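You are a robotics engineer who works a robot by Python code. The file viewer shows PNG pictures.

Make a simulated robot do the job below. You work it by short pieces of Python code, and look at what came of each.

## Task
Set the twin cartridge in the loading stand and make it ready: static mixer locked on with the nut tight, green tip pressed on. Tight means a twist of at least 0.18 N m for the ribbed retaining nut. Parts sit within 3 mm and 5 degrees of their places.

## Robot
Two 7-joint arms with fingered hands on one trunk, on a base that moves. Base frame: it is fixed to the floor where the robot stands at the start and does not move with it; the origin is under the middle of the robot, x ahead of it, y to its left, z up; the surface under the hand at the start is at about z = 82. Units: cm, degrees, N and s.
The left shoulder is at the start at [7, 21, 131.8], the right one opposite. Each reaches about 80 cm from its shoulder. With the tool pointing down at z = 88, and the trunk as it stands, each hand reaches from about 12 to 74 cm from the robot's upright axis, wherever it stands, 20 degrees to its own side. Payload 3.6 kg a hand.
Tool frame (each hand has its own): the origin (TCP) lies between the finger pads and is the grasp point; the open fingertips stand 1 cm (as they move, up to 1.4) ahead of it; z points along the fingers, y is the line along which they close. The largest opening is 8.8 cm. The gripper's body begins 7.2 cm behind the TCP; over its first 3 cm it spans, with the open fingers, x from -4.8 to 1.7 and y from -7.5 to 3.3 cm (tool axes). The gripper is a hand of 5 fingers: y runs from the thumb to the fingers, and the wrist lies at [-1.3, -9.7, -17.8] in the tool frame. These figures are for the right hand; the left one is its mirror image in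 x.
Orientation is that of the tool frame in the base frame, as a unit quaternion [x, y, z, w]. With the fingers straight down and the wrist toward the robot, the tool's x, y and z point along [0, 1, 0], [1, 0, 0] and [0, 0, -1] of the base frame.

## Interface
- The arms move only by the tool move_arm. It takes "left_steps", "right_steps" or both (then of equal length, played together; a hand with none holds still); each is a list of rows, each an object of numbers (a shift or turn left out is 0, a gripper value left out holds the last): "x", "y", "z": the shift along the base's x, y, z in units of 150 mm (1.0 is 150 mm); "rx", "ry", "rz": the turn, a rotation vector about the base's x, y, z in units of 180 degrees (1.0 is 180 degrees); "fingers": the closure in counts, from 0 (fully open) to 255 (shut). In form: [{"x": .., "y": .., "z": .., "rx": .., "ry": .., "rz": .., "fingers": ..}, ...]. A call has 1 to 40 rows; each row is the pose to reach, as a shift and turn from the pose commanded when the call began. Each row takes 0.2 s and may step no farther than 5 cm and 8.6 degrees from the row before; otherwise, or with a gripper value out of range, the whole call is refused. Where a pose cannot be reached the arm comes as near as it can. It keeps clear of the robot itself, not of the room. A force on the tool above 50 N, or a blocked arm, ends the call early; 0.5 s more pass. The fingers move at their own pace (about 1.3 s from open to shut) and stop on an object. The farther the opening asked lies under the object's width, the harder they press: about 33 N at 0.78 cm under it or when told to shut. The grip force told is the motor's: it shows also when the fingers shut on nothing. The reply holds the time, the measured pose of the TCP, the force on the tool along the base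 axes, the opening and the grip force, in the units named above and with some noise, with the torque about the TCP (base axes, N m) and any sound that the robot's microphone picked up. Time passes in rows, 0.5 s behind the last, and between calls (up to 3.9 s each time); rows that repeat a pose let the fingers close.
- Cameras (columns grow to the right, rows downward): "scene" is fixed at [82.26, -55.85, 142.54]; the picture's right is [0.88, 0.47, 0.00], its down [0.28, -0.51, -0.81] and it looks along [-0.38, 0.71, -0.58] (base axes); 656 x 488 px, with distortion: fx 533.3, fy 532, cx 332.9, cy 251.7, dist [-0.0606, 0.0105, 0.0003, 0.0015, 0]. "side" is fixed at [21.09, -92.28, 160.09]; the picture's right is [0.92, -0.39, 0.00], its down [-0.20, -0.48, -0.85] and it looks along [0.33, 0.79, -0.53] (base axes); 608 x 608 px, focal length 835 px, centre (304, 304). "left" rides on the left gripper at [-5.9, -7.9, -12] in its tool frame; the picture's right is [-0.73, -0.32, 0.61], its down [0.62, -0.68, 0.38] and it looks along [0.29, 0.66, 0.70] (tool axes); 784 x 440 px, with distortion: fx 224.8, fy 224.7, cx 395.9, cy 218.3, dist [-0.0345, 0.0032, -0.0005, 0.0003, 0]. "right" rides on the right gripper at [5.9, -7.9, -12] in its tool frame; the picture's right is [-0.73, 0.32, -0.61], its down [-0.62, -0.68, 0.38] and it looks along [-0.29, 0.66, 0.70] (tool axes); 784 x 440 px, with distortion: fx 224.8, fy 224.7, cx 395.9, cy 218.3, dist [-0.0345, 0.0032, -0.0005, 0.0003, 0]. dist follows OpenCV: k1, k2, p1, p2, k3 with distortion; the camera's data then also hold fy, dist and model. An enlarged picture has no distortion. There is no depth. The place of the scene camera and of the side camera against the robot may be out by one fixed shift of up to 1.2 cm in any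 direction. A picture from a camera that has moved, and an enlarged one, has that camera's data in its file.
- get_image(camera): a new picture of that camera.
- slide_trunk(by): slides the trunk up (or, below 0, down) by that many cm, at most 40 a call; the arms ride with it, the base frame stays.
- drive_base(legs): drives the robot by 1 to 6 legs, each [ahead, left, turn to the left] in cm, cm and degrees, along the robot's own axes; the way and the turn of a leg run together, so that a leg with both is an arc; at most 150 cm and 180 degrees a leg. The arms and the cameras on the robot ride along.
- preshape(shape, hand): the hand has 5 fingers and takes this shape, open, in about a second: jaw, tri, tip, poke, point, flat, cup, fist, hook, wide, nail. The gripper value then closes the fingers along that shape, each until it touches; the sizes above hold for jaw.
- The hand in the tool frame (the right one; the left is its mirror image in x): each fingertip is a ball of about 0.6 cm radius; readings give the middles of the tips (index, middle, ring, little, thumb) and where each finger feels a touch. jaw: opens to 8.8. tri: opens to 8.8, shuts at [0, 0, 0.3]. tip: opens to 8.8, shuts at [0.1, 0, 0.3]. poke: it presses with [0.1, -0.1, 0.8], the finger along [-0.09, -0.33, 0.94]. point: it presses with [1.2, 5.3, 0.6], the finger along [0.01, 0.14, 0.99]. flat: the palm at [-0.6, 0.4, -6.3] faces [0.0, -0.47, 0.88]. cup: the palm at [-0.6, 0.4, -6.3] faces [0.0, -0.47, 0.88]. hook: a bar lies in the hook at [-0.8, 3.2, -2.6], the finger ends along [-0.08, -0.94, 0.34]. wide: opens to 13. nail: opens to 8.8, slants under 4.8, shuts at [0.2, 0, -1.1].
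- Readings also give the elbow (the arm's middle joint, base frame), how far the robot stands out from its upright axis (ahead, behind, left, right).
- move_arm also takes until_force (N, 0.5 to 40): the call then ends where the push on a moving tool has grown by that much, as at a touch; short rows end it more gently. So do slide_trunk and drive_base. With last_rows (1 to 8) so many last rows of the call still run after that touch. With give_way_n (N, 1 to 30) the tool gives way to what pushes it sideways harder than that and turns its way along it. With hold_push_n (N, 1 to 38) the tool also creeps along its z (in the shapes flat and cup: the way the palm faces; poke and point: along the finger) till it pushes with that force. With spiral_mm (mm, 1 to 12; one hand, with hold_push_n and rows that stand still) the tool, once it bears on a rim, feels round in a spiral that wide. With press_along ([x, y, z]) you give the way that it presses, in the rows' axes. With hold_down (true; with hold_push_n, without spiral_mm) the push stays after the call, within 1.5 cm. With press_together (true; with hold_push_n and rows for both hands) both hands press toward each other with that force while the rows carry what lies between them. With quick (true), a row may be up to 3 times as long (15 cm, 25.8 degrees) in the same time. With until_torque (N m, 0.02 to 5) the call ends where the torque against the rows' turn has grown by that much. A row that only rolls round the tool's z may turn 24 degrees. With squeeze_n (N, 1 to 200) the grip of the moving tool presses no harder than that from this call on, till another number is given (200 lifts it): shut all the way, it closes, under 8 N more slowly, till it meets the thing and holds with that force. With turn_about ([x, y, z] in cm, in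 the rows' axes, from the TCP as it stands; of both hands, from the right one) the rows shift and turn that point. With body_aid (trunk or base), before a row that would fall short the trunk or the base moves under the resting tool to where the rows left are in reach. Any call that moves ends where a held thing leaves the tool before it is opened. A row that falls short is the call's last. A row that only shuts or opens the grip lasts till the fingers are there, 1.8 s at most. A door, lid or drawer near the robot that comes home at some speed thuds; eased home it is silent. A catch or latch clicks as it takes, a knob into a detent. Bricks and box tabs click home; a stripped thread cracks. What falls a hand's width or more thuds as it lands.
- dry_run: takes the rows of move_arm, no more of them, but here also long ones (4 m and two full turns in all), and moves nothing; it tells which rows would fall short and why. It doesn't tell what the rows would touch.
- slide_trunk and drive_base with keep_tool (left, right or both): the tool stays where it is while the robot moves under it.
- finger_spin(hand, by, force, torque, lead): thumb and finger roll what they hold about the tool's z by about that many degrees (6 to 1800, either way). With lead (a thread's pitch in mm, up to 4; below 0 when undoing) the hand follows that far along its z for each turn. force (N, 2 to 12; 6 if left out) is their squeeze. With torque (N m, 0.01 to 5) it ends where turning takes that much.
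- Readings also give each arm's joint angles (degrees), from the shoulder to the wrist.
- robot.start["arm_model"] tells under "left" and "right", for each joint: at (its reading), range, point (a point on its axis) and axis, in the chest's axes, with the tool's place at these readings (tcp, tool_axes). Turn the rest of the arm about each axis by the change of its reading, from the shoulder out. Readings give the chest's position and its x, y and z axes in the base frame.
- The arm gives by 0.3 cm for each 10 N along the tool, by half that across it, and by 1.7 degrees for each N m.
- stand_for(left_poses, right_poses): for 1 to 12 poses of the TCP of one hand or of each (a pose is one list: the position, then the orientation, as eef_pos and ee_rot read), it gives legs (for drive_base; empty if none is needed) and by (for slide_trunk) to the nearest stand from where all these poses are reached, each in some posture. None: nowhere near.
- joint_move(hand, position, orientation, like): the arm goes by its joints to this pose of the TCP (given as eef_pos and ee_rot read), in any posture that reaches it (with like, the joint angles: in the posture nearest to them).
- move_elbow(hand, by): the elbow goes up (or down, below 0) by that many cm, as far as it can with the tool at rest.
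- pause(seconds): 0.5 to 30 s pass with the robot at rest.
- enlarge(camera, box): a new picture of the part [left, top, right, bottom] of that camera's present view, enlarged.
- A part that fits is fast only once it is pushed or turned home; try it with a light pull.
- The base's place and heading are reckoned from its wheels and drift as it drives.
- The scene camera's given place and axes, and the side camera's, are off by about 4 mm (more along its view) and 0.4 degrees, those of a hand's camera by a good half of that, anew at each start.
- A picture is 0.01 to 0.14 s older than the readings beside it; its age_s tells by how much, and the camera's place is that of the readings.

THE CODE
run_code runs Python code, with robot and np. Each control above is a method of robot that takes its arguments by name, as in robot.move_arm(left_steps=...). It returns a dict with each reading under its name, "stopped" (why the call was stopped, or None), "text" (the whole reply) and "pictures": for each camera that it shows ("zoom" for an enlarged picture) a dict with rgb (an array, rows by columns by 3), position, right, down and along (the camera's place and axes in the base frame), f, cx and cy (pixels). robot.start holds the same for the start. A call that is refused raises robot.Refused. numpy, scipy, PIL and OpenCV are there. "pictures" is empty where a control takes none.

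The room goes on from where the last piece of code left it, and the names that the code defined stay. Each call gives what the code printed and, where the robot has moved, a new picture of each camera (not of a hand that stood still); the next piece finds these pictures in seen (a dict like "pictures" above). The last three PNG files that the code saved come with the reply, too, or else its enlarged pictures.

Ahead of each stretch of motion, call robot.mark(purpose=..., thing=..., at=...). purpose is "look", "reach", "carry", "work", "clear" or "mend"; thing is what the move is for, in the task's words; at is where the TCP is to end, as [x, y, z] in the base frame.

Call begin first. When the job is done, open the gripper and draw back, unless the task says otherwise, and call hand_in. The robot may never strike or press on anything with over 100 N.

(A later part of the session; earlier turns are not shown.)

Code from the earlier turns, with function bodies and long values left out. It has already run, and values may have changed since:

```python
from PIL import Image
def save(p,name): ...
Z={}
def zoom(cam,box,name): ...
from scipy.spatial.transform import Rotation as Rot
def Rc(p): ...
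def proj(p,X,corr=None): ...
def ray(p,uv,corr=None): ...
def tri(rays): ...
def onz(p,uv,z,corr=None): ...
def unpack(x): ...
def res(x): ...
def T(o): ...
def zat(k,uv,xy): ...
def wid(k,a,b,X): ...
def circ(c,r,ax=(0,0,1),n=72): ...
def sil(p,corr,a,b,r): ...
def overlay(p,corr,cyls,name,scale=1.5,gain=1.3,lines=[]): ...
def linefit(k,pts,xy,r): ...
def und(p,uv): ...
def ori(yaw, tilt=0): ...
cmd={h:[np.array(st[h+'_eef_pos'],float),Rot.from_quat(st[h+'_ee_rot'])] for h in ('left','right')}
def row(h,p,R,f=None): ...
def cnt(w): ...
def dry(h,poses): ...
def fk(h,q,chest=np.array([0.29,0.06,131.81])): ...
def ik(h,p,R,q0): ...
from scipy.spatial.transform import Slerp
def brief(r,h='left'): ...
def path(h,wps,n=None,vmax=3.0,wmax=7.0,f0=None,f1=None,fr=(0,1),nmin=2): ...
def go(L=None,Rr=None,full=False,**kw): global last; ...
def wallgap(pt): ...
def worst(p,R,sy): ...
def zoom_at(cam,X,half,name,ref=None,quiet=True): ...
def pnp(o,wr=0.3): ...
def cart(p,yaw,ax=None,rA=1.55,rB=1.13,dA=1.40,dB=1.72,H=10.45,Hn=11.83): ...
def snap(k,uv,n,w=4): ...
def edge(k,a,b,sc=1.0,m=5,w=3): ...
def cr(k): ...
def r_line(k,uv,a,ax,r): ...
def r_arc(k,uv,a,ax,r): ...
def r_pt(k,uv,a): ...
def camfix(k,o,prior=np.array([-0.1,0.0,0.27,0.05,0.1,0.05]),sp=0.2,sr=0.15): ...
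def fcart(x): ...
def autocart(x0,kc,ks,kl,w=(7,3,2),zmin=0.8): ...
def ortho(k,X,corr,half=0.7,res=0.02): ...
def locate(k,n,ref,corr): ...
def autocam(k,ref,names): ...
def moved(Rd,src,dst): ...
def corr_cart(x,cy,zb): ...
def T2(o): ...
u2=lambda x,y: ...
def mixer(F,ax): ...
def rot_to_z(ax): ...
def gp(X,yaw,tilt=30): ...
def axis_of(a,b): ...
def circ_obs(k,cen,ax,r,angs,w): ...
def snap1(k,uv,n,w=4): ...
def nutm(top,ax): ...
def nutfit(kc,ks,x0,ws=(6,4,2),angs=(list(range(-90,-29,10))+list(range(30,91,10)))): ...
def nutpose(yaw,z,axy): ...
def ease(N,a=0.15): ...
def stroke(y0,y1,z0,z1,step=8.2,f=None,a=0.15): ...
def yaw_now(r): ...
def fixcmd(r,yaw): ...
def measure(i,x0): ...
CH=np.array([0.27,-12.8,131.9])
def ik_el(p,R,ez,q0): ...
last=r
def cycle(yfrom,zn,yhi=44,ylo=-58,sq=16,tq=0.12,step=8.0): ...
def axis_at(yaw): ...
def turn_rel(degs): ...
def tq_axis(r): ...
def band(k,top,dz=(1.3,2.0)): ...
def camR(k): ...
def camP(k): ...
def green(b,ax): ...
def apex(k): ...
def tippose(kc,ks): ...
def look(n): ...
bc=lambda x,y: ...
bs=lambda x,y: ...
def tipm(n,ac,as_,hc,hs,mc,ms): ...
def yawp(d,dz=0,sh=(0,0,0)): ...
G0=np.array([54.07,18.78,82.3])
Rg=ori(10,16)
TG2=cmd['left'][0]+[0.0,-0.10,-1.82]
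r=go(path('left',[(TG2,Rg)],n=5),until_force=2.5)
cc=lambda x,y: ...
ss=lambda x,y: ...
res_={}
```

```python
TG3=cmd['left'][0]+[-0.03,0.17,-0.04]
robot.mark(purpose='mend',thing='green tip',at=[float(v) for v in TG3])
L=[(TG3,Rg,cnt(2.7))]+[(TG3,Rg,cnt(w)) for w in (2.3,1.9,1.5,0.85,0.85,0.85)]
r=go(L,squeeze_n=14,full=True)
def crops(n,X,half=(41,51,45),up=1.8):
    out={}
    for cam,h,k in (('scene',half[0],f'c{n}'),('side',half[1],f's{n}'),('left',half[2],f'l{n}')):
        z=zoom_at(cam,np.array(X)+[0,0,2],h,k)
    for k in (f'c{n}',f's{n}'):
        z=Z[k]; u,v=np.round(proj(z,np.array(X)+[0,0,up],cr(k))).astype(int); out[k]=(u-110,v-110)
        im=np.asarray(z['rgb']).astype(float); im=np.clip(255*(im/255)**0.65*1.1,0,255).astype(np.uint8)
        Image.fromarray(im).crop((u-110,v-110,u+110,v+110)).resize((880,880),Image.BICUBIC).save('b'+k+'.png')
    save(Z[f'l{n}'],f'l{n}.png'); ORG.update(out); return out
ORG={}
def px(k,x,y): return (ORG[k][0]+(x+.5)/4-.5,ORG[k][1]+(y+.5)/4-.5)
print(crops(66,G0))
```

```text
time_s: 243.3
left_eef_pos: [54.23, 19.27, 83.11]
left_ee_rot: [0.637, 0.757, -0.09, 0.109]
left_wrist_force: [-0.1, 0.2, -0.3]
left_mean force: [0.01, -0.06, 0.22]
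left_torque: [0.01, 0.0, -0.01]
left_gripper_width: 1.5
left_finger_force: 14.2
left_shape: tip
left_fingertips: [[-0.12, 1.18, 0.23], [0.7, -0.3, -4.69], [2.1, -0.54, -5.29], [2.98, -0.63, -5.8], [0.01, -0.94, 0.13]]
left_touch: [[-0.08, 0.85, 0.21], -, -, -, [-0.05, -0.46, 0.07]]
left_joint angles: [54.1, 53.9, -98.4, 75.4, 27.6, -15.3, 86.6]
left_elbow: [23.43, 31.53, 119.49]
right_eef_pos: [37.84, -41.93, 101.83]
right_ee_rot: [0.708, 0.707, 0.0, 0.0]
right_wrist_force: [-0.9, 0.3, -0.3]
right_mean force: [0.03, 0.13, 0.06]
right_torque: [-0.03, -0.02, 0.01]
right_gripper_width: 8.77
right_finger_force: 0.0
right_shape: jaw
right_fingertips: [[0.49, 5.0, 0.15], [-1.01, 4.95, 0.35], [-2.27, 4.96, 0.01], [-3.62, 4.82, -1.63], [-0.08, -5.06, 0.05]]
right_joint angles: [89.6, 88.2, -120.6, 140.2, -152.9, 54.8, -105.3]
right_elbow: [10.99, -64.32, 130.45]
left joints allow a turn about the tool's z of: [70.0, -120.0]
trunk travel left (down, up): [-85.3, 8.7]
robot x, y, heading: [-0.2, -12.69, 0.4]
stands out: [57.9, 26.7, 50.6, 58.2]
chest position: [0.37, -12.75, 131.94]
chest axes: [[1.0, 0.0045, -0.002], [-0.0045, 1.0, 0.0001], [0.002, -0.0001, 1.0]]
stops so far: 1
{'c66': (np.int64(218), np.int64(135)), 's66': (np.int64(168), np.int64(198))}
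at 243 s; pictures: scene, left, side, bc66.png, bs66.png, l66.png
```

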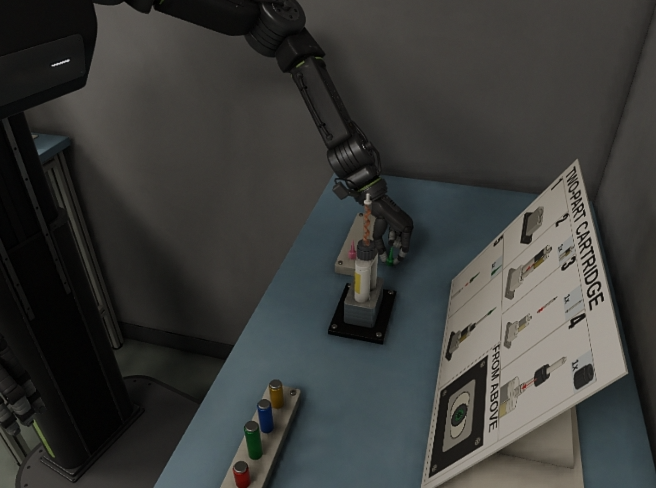

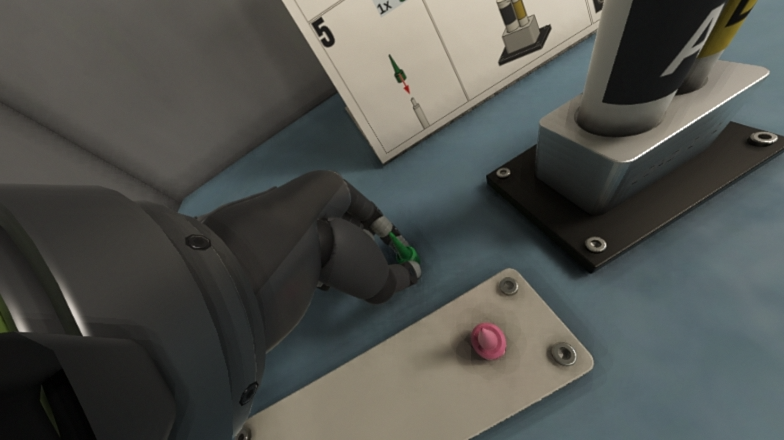

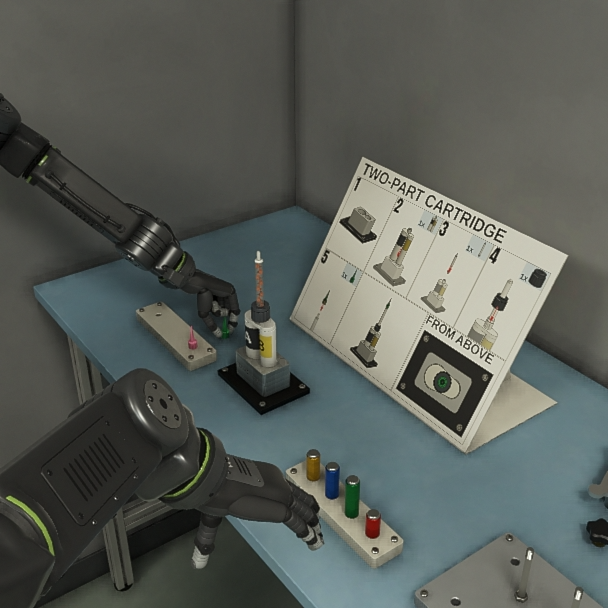

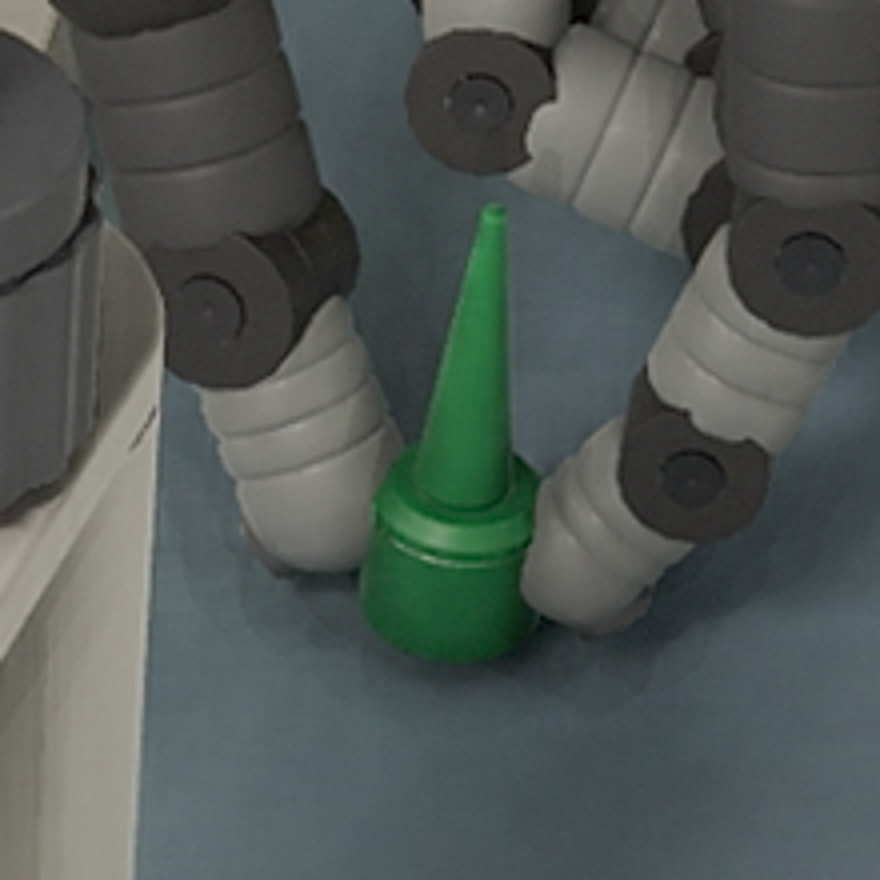

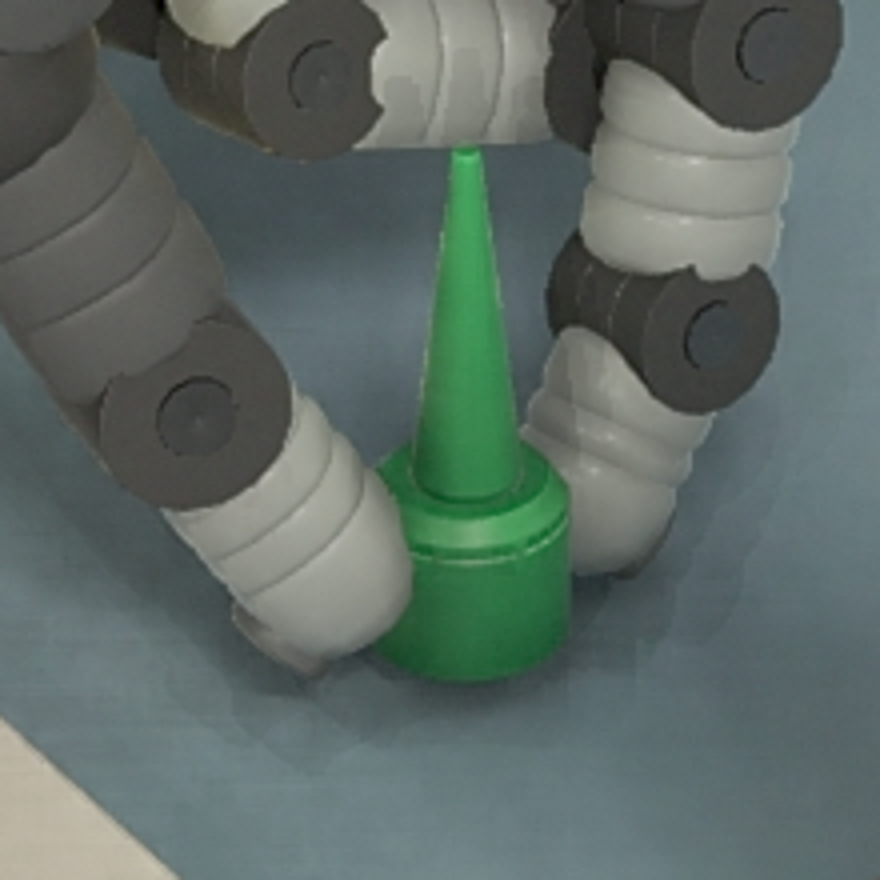

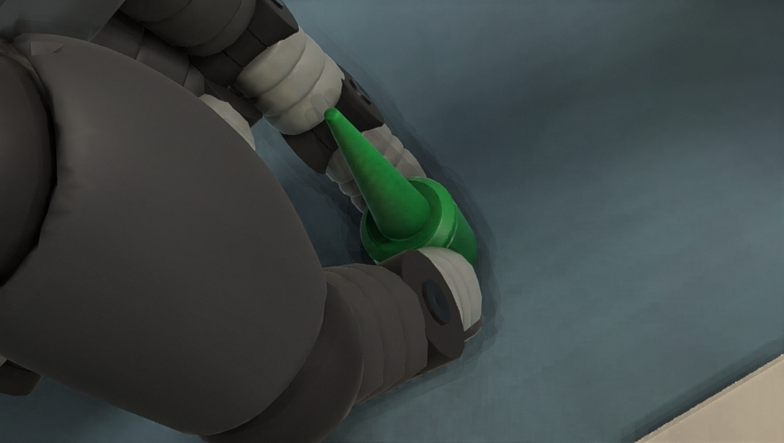

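```python
res_={}
for nm,a,b in (('index',(597,557),(588,490)),('thumb',(320,490),(322,568)),('apex',(495,209),(466,151)),('hubtop',(463,482),(468,472)),('hubbot',(447,608),(470,625))):
    X2,e2=T2({'c66':px('c66',*a),'s66':px('s66',*b)}); res_[nm]=X2; print(nm,X2,e2)
axg=res_['apex']-res_['hubbot']; print(np.linalg.norm(axg)); axg/=np.linalg.norm(axg); print(axg)
m=(res_['index']+res_['thumb'])/2; Bq=res_['apex']-3.88*axg; print('bottom',Bq,'ball height',(m-Bq)@axg,'off axis',m-Bq-((m-Bq)@axg)*axg)
look(66.5)
```

```text
index [55.258 19.261 83.075] [array([ 0.2, -0.3]), array([0.1, 0.3])]
thumb [53.131 18.674 83.35 ] [array([0.1, 0.2]), array([-0.1, -0.2])]
apex [54.367 18.777 86.411] [array([0.1, 0.3]), array([-0.1, -0.3])]
hubtop [54.265 18.815 83.753] [array([ 0.2, -0.2]), array([0.1, 0.3])]
hubbot [54.213 18.812 82.494] [array([ 0.2, -0.1]), array([0.1, 0.2])]
3.9205362473029624
[ 0.04  -0.009  0.999]
bottom [54.214 18.811 82.535] ball height 0.6752925660771709 off axis [-0.047  0.162  0.003]
at 243 s; pictures: bc66.5.png, bs66.5.png, l66.5.png
```

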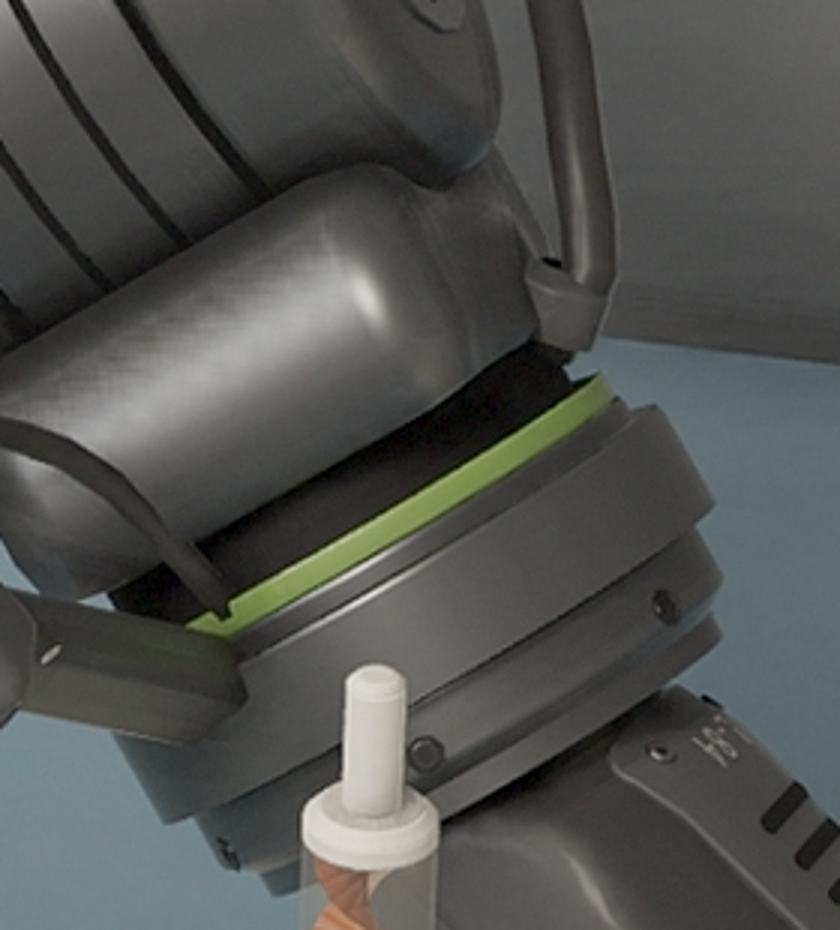

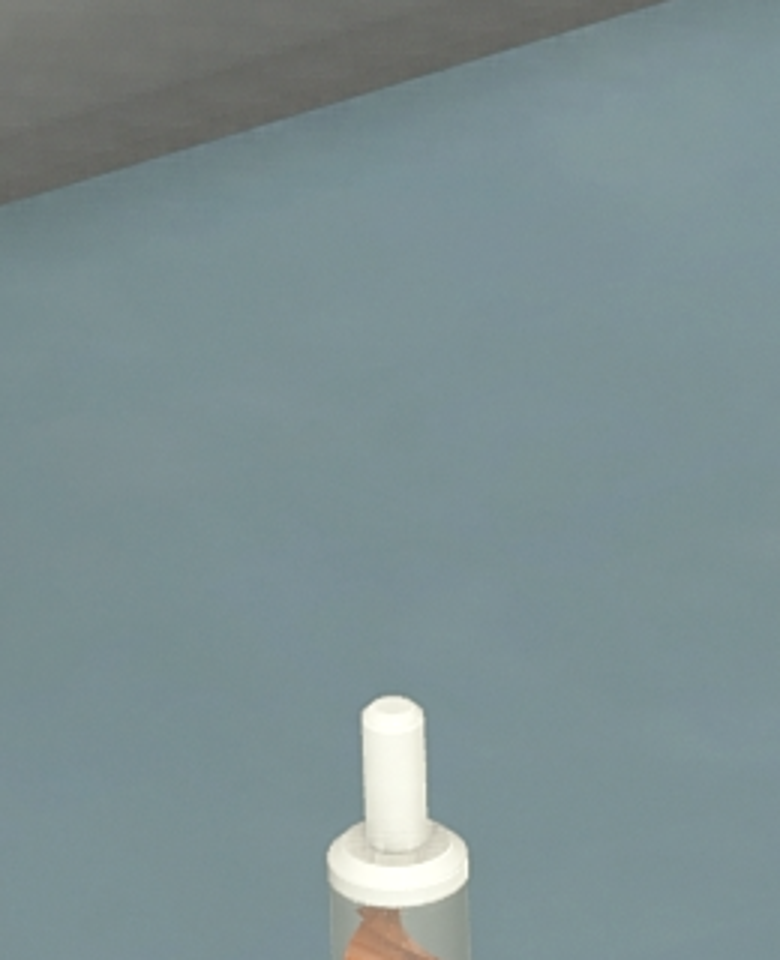

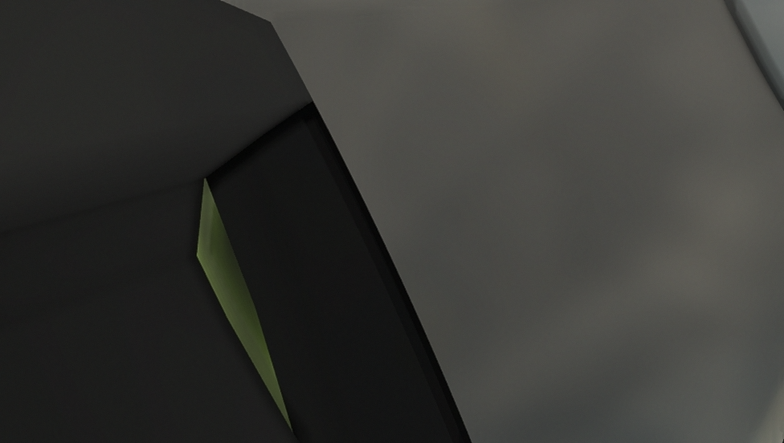

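```python
MT,e=T2({'c66.5':bc(377,675),'s66.5':bs(393,708)}); MS,e2=T2({'c66.5':bc(372,806),'s66.5':bs(398,842)}); print('outlet top',MT,e,'shoulder',MS,e2)
# offset of command against world as it is now
OFF=np.array([0.32,0.22,-0.03])
Rd=rot_to_z(axg); pT,RT=moved(Rd,Bq,MT+[0,0,0.55]); print(pT,np.degrees(Rd.as_rotvec()))
q0=np.array(last['left_joint angles'])
for ez in (122,126,130):
    q,e=ik_el(pT,RT,ez,q0); el=fk('left',q,CH)[2][3]; print('   ',ez,np.round(q),round(e,2),np.round(el,1),round(wallgap(el),1))
p0,R0c=cmd['left']; Rmid=Slerp([0,1],Rot.concatenate([R0c,RT]))
wps=[(p0+[0,0,5],R0c),(np.array([54.8,17.2,98]),Rmid(0.4)),(np.array([55.4,11.5,106.5]),Rmid(0.8)),(pT+[0,1.5,1.6],RT),(pT,RT)]
L=path('left',wps,vmax=2.0)
for p,R,f in L: print(np.round(p,2))
print(dry('left',L))
```

```text
outlet top [ 55.557   4.525 105.133] [array([ 0.3, -0.9]), array([0.2, 0.9])] shoulder [ 55.564   4.52  103.939] [array([ 0.4, -1.2]), array([0.3, 1.2])]
[ 55.655   4.872 106.497] [-0.503 -2.264  0.   ]
    122 [ 58.  53. -67. 111.  40. -64.  76.] 0.0 [ 24.9  31.2 122. ] 13.0
    126 [ 72.  55. -84. 111.  42. -58.  83.] 0.0 [ 25.9  31.8 126. ] 12.6
    130 [  86.   55. -102.  111.   43.  -52.   91.] 0.0 [ 26.9  31.6 130. ] 13.0
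[54.35 19.15 83.59]
[54.35 19.15 84.29]
[54.35 19.15 85.45]
[54.35 19.15 87.07]
[54.35 19.14 88.99]
[54.4  18.96 90.94]
[54.49 18.62 92.9 ]
[54.6  18.16 94.82]
[54.72 17.62 96.69]
[54.83 17.04 98.47]
[ 54.94  16.28 100.32]
[ 55.06  15.31 102.2 ]
[ 55.18  14.16 103.94]
[ 55.29  12.88 105.43]
[ 55.4   11.51 106.49]
[ 55.52   9.76 107.3 ]
[ 55.62   7.75 107.92]
[ 55.65   6.29 108.09]
[ 55.65   5.46 107.43]
[ 55.65   5.01 106.74]
[ 55.65   4.87 106.5 ]
every row is in reach
left fingertips at the last pose, as now bent (base frame): [[56.7, 5.0, 106.2], [54.8, 6.9, 110.6], [54.2, 8.3, 110.8], [54.1, 9.3, 111.0], [54.7, 4.8, 106.2]]
at 243 s; pictures: scene, side
```

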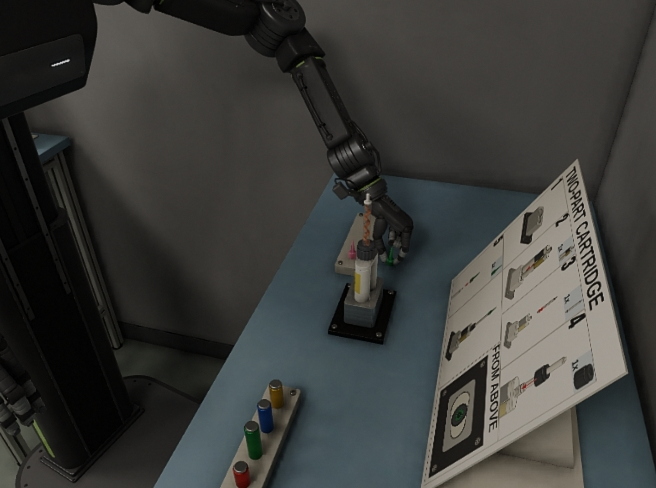

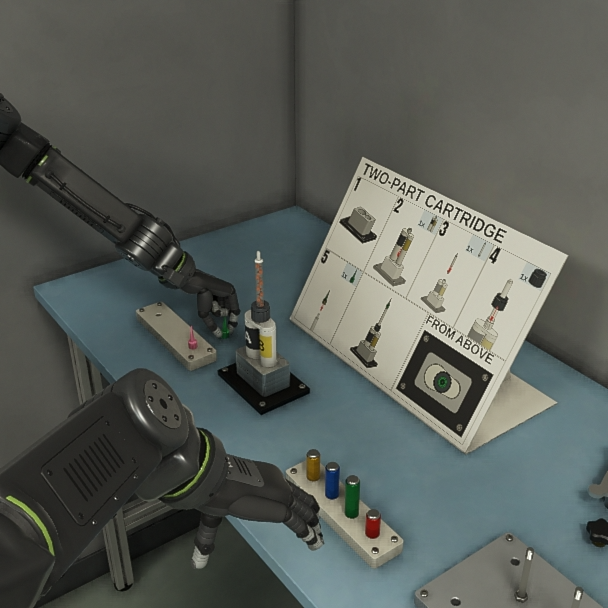

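```python
robot.mark(purpose='carry',thing='green tip',at=[float(v) for v in pT])
r=go(L); print(r['left_fingertips'],r.get('left_touch'),r['left_joint angles'],'heard' in r['text'])
look(67); A_,B_,ax=tippose('c67','s67')
```

```text
t 247.9 stop None | pos [55.69, 4.92, 106.34] F [0.2, -0.5, -0.2] T [0.02, 0.0, 0.01] w 1.43 gf 14.2
[[-0.24, 1.03, 0.23], [0.59, -0.23, -4.9], [2.09, -0.36, -5.5], [3.09, -0.5, -5.9], [0.03, -0.97, 0.08]] [[-0.23, 0.82, 0.22], None, None, None, [-0.07, -0.6, 0.09]] [84.4, 55.2, -99.6, 111.9, 43.5, -53.3, 89.7] False
c67 apex [ 55.442   4.532 109.575] hub [ 55.595   4.624 105.545] axis [-0.038 -0.023  0.999] lean 2.5
at 248 s; pictures: scene, left, side, bc67.png, bs67.png, l67.png
```

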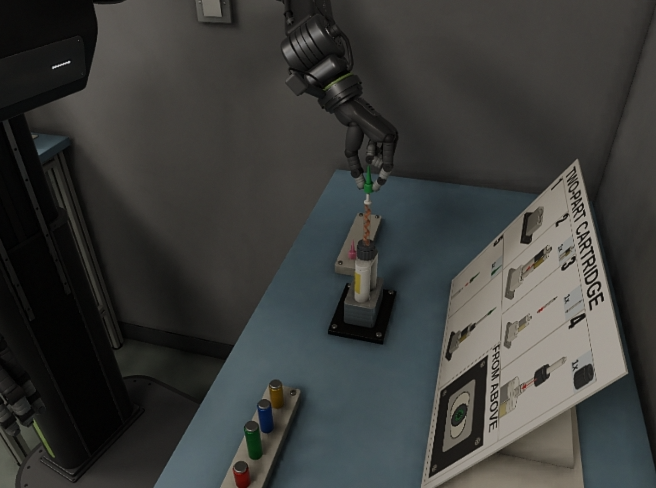

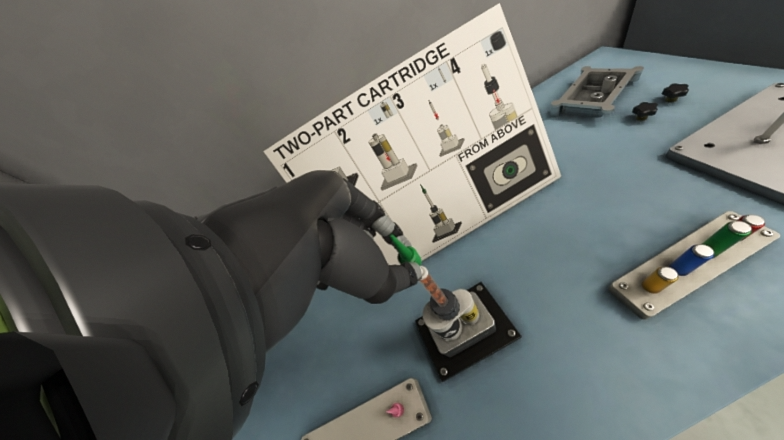

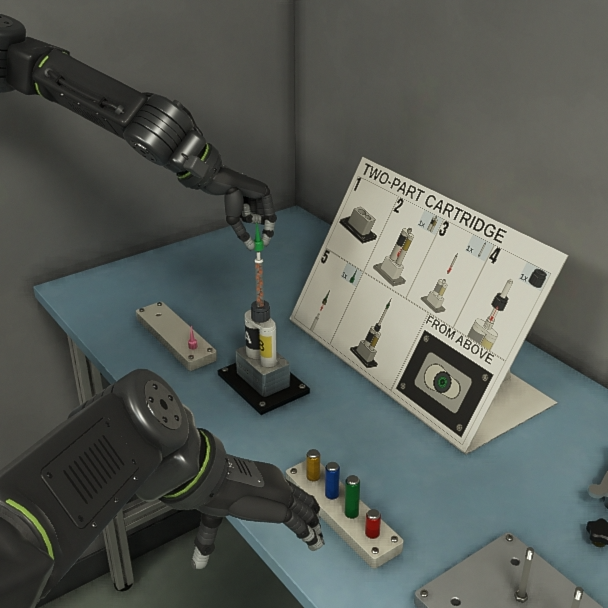

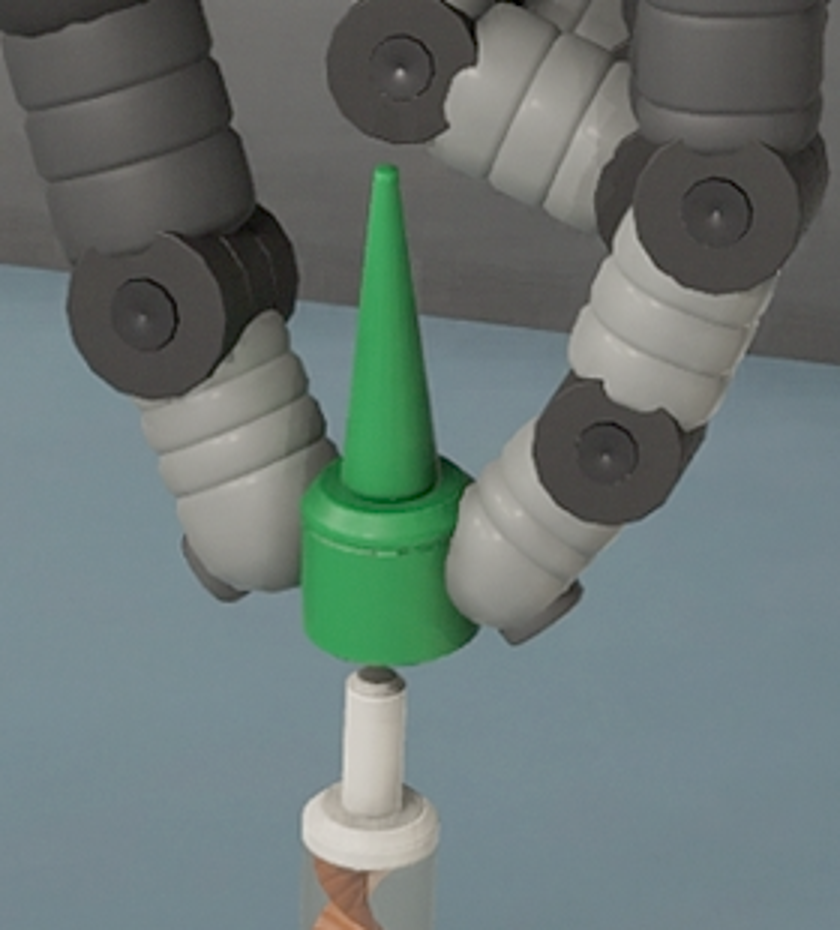

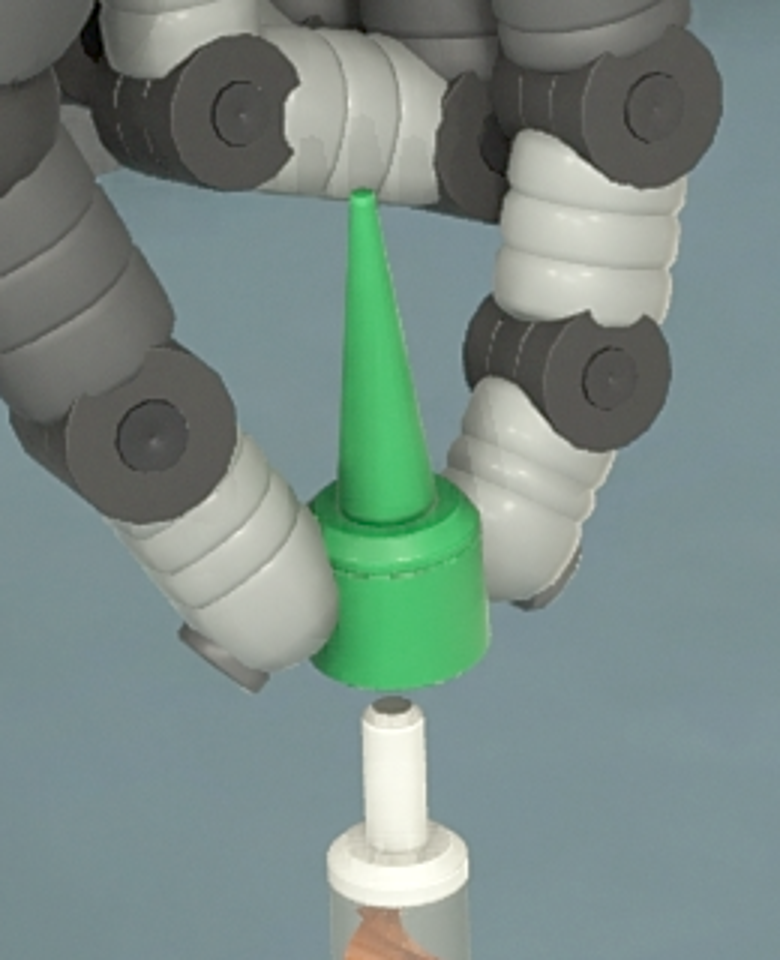

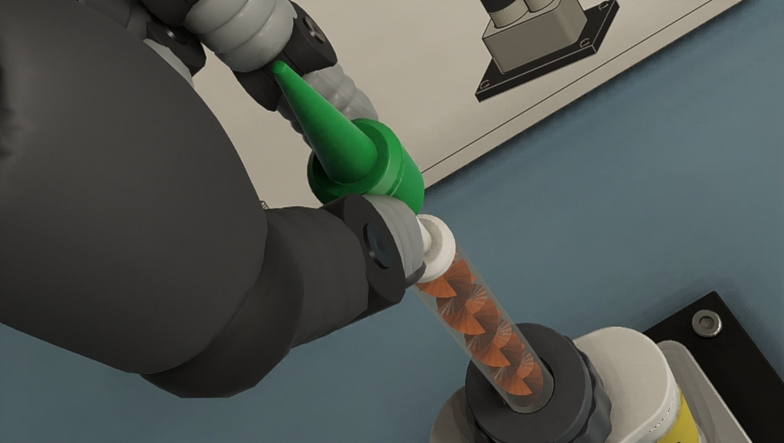

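```python
I,e=T2({'c67':bc(515,562),'s67':bs(520,528)}); Th,e2=T2({'c67':bc(250,520),'s67':bs(270,598)}); print(I,e,Th,e2,np.linalg.norm(I-Th),(I+Th)/2-B_)
Hb,e=T2({'c67':bc(393,615),'s67':bs(400,641)}); Ht,e=T2({'c67':bc(390,478),'s67':bs(390,505)}); print('hub bottom',Hb,'hub top',Ht)
Rd=rot_to_z(ax); p1,R1=moved(Rd,B_,np.array([MT[0],MT[1],MT[2]+0.02]))
print(p1-cmd['left'][0])
robot.mark(purpose='carry',thing='green tip',at=[float(v) for v in p1-[0,0,0.6]])
r=go(path('left',[(p1,R1)],n=3)); print(r['left_fingertips'],r.get('left_touch'),'heard' in r['text'])
look(68); A_,B_,ax=tippose('c68','s68')
```

```text
[ 56.672   4.589 106.433] [array([ 0.5, -1.6]), array([0.4, 1.6])] [ 54.508   4.298 106.395] [array([ 0.5, -1.8]), array([0.4, 1.8])] 2.1837382418459943 [-0.005 -0.18   0.869]
hub bottom [ 55.65    4.578 105.676] hub top [ 55.588   4.542 106.897]
[-0.001 -0.077 -0.384]
t 248.9 stop None | pos [55.52, 4.85, 106.01] F [-0.1, -1.4, 0.2] T [0.01, -0.01, -0.04] w 1.48 gf 14.0
[[-0.24, 1.03, 0.23], [0.59, -0.23, -4.9], [2.09, -0.36, -5.5], [3.09, -0.5, -5.9], [-0.13, -0.98, 0.04]] [[-0.13, 0.78, 0.24], None, None, None, [-0.26, -0.61, 0.14]] False
c68 apex [ 55.45    4.558 109.105] hub [ 55.476   4.576 105.096] axis [-0.007 -0.005  1.   ] lean 0.5
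at 249 s; pictures: scene, left, side, bc68.png, bs68.png, l68.png
```

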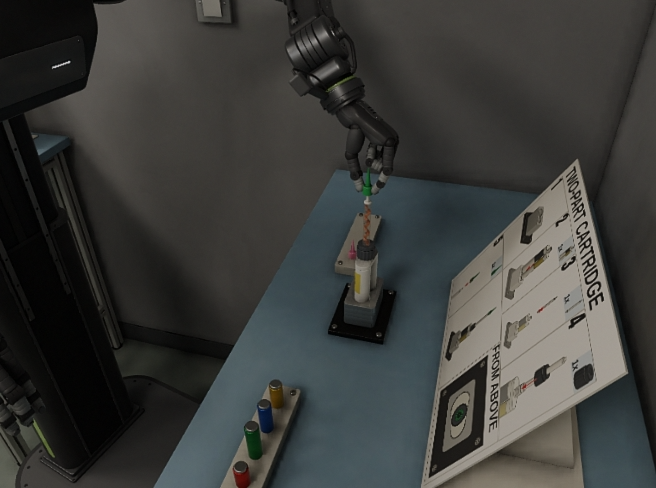

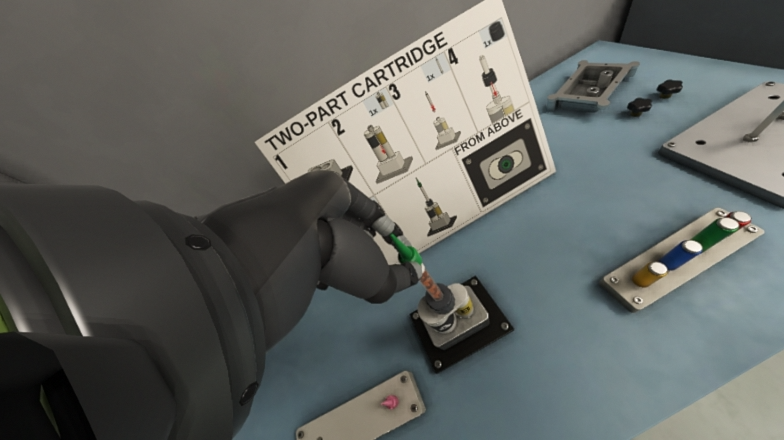

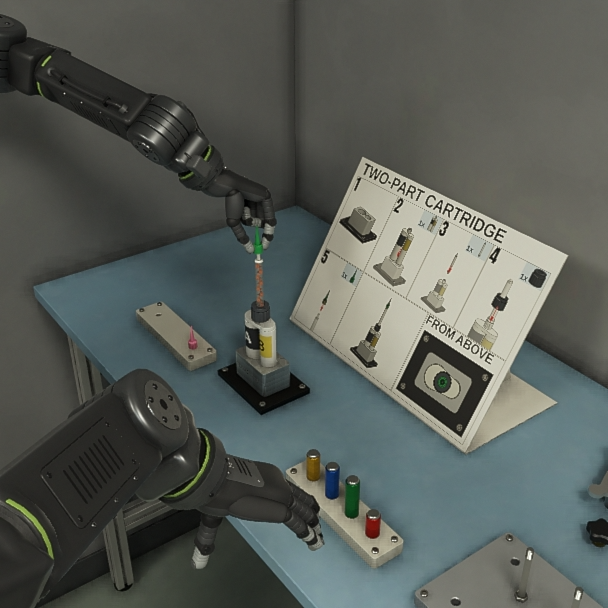

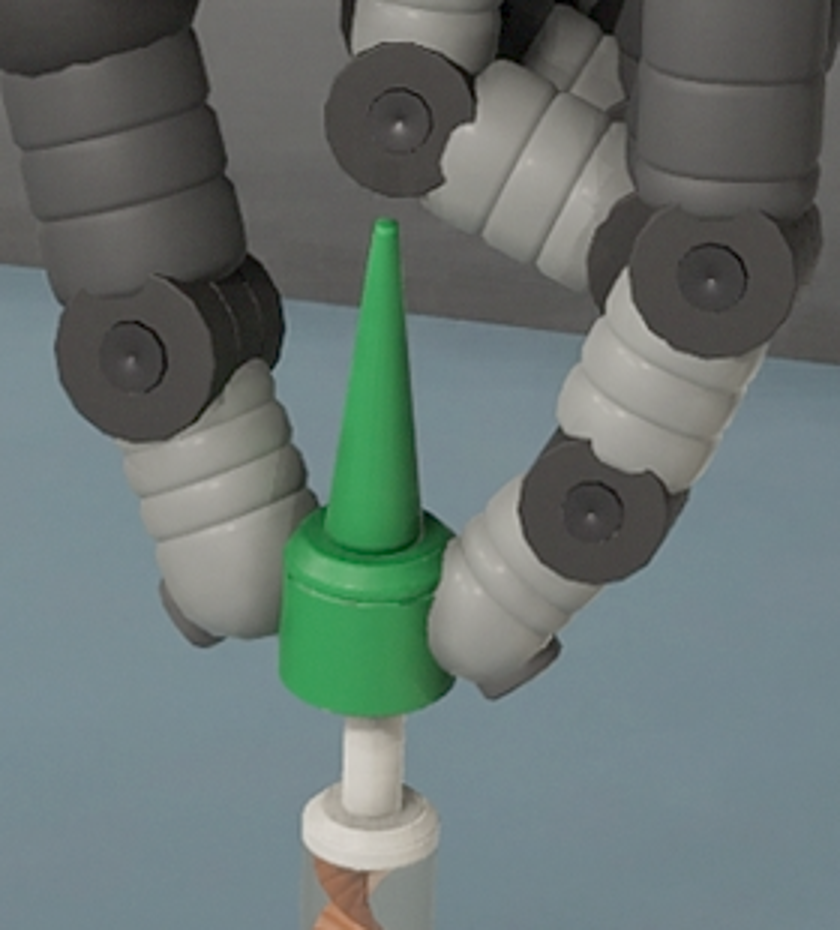

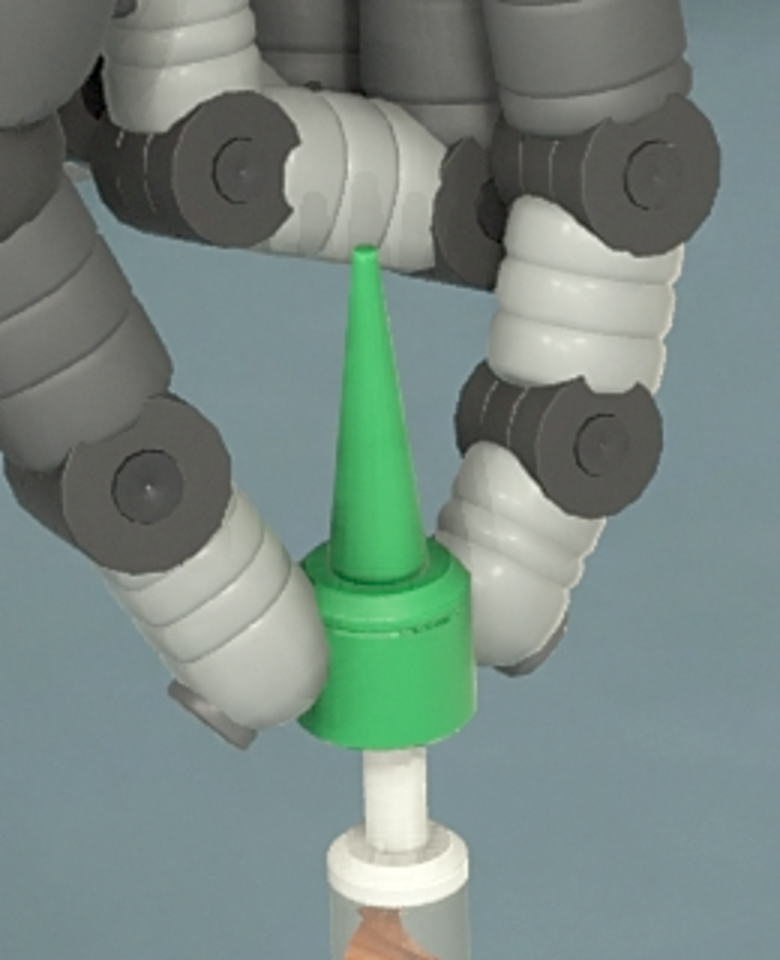

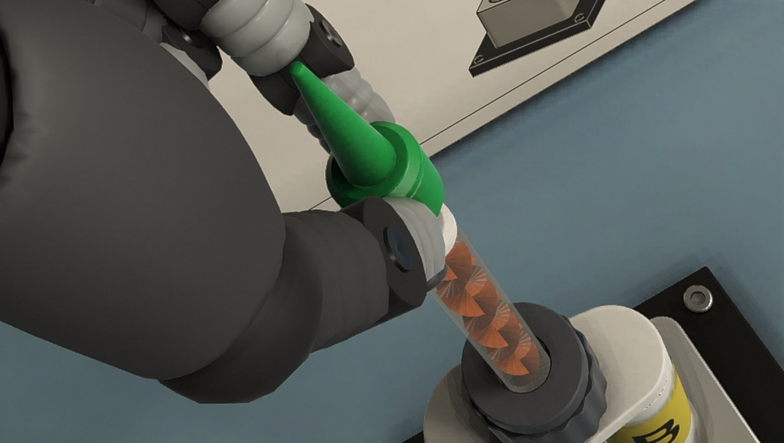

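```python
pA=cmd['left'][0]+[0.06,-0.04,0]; RA=cmd['left'][1]
robot.mark(purpose='carry',thing='green tip',at=[float(v) for v in pA-[0,0,0.8]])
L=[(pA-[0,0,dz],RA,None) for dz in (0.1,0.25,0.4,0.55,0.7,0.8,0.9,1.0)]
r=go(L,until_force=5); print(r['left_fingertips'],r.get('left_touch'),'heard' in r['text'])
look(69); A_,B_,ax=tippose('c69','s69')
```

```text
t 251.0 stop stopped in row 8 (left hand): the force on the tool changed by as much as was asked; the commanded pose now lies on the row's line, as far along as the tool got | pos [55.72, 4.81, 105.44] F [-0.4, 0.3, 0.7] T [0.02, -0.01, 0.01] w 1.49 gf 13.6
[[-0.24, 1.03, 0.23], [0.59, -0.23, -4.9], [2.09, -0.36, -5.5], [3.09, -0.5, -5.9], [-0.22, -0.94, 0.11]] [[-0.17, 0.8, 0.25], None, None, None, [-0.28, -0.66, 0.07]] False
c69 apex [ 55.725   4.416 108.663] hub [ 55.621   4.533 104.636] axis [ 0.026 -0.029  0.999] lean 2.2
at 251 s; pictures: scene, left, side, bc69.png, bs69.png, l69.png
```

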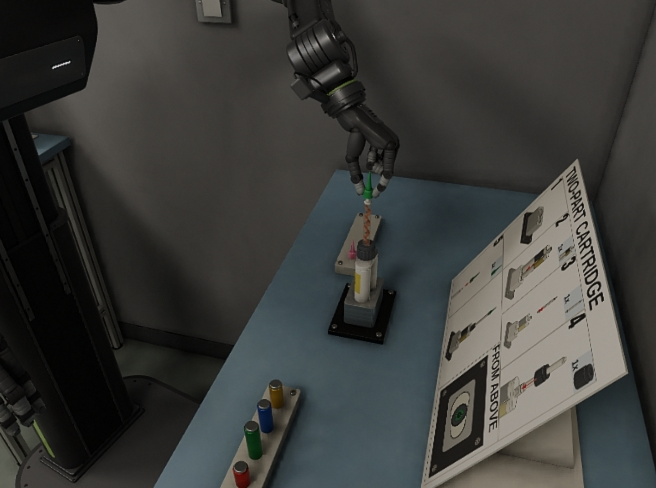

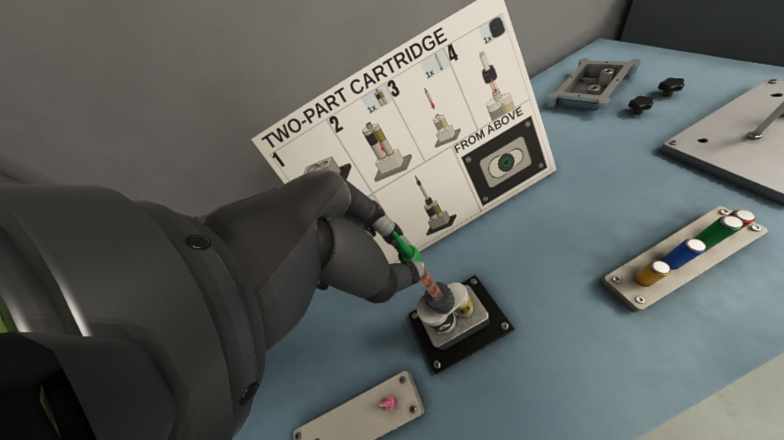

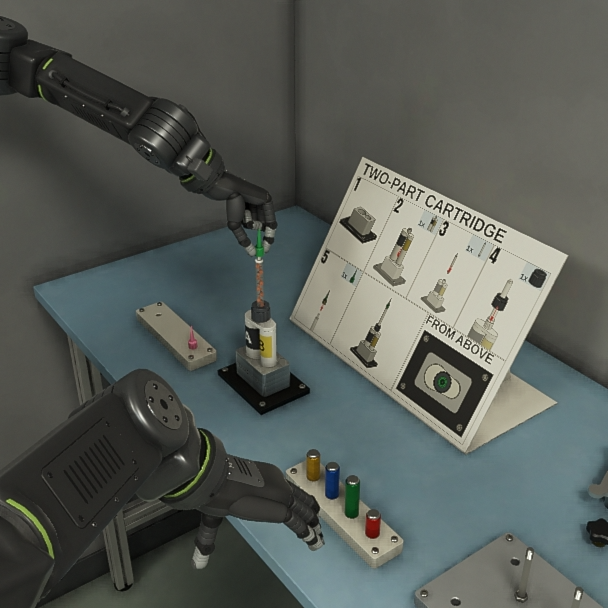

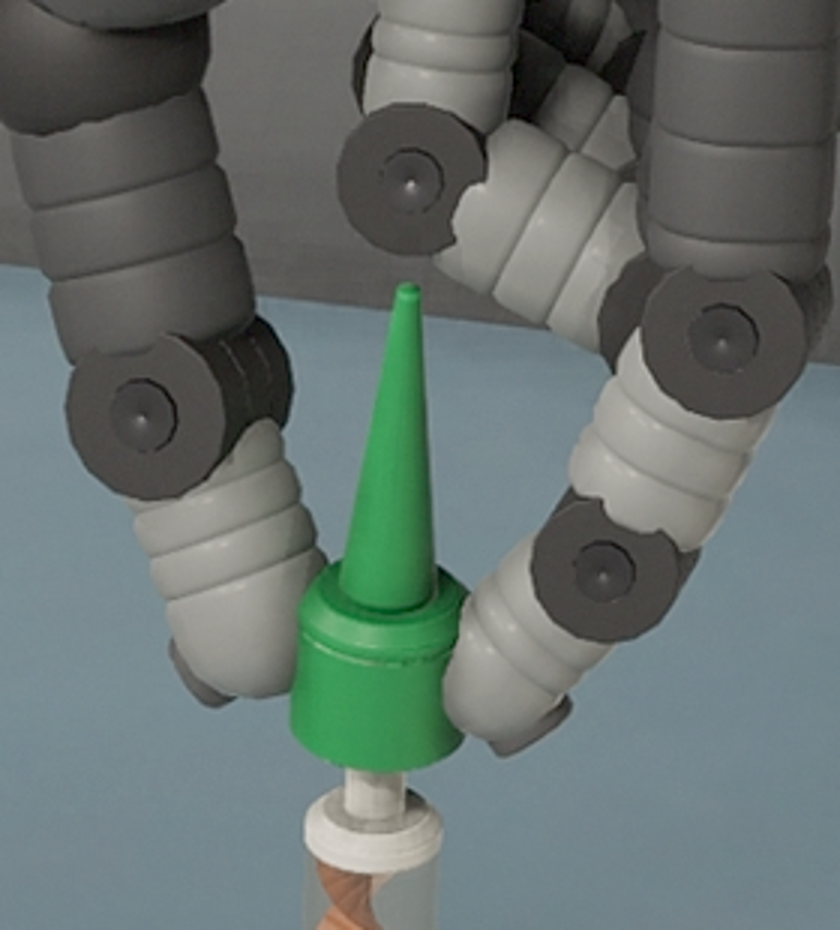

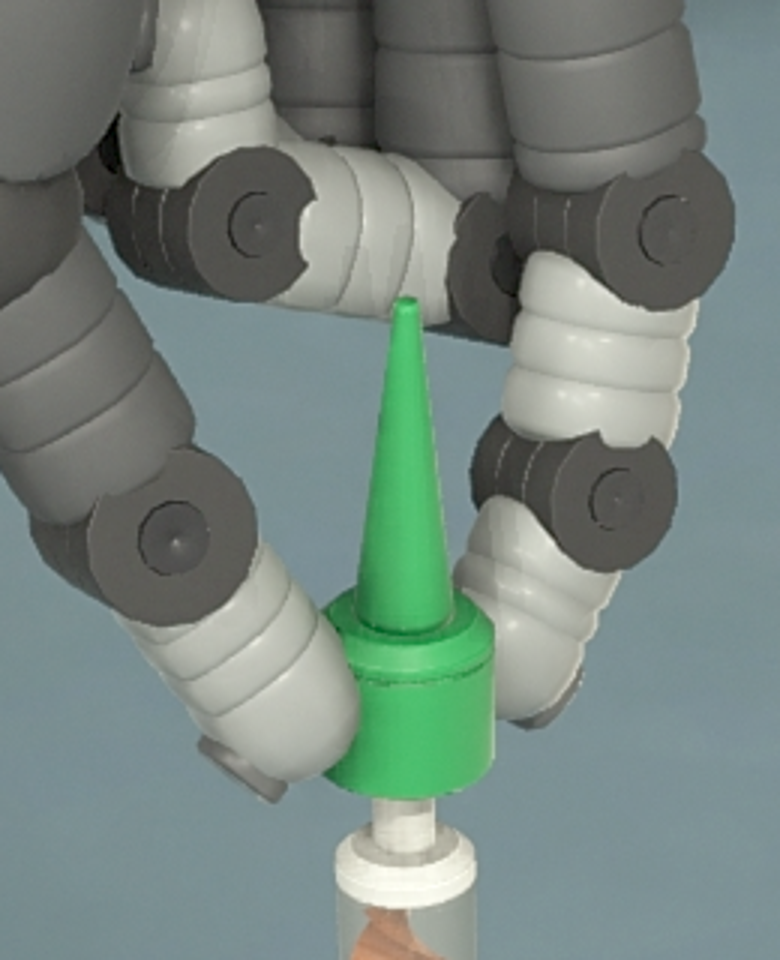

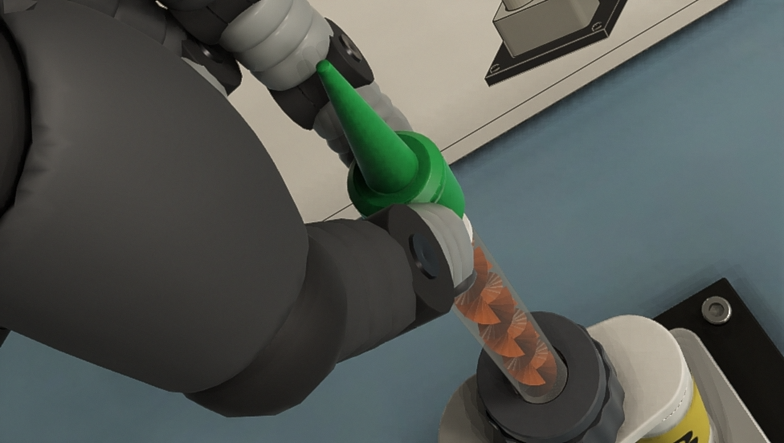

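```python
fdir=np.array([0.09,-0.33,0.94]); fdir/=np.linalg.norm(fdir)
def poke_R(yaw,f=fdir):
    R0_=ori(yaw,0); return rot_to_z(-R0_.apply(f))*R0_
RP=poke_R(10); print(RP.as_matrix(),RP.apply(fdir))
p0,R0c=cmd['left']; OFF=np.array([0.10,0.12,-0.12])
press_pt=np.array([-0.1,-0.1,0.8])
pH=np.array([55.6,4.5,111.0])-RP.apply(press_pt)+OFF; print(pH)
q0=np.array(last['left_joint angles'])
for ez in (118,122,126,130):
    q,e=ik_el(pH,RP,ez,q0); el=fk('left',q,CH)[2][3]; print('   ',ez,np.round(q),round(e,2),np.round(el,1),round(wallgap(el),1))
L=[(p0,R0c,cnt(2.8))]*3+path('left',[(p0+[0,0,4.4],R0c),(pH,RP)],vmax=1.6,wmax=7,f1=cnt(2.8))
for p,R,f in L: print(np.round(p,2),round(np.degrees((R*R0c.inv()).magnitude()),1))
print(dry('left',L+[(pH-[0,0,3.5],RP,cnt(2.8))]))
```

```text
[[-0.158  0.927  0.341]
 [ 0.983  0.179 -0.031]
 [-0.09   0.33  -0.94 ]] [-0. -0. -1.]
[ 55.504   4.761 111.656]
    118 [ 48.  47. -54. 122.  16. -82.  71.] 0.0 [ 25.1  28.8 118. ] 15.3
    122 [ 59.  51. -68. 122.  19. -80.  80.] 0.0 [ 26.1  30.2 122. ] 14.2
    126 [ 72.  53. -83. 122.  22. -77.  88.] 0.0 [ 27.   30.9 126. ] 13.8
    130 [ 86.  53. -99. 122.  24. -73.  96.] 0.0 [ 27.8  30.8 130. ] 14.0
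[ 55.72   4.81 105.44] 0.0
[ 55.72   4.81 105.44] 0.0
[ 55.72   4.81 105.44] 0.0
[ 55.72   4.81 106.05] 0.0
[ 55.72   4.81 107.66] 0.0
[ 55.72   4.81 109.13] 0.0
[ 55.72   4.81 110.08] 2.0
[ 55.68   4.8  110.81] 8.7
[ 55.61   4.79 111.37] 15.3
[ 55.53   4.77 111.63] 21.2
[ 55.5    4.76 111.66] 23.3
every row is in reach
left fingertips at the last pose, as now bent (base frame): [[56.5, 4.8, 108.3], [53.5, 5.6, 112.6], [52.9, 7.0, 113.0], [52.5, 8.0, 113.2], [54.7, 4.5, 107.8]]
at 251 s; pictures: scene, side
```

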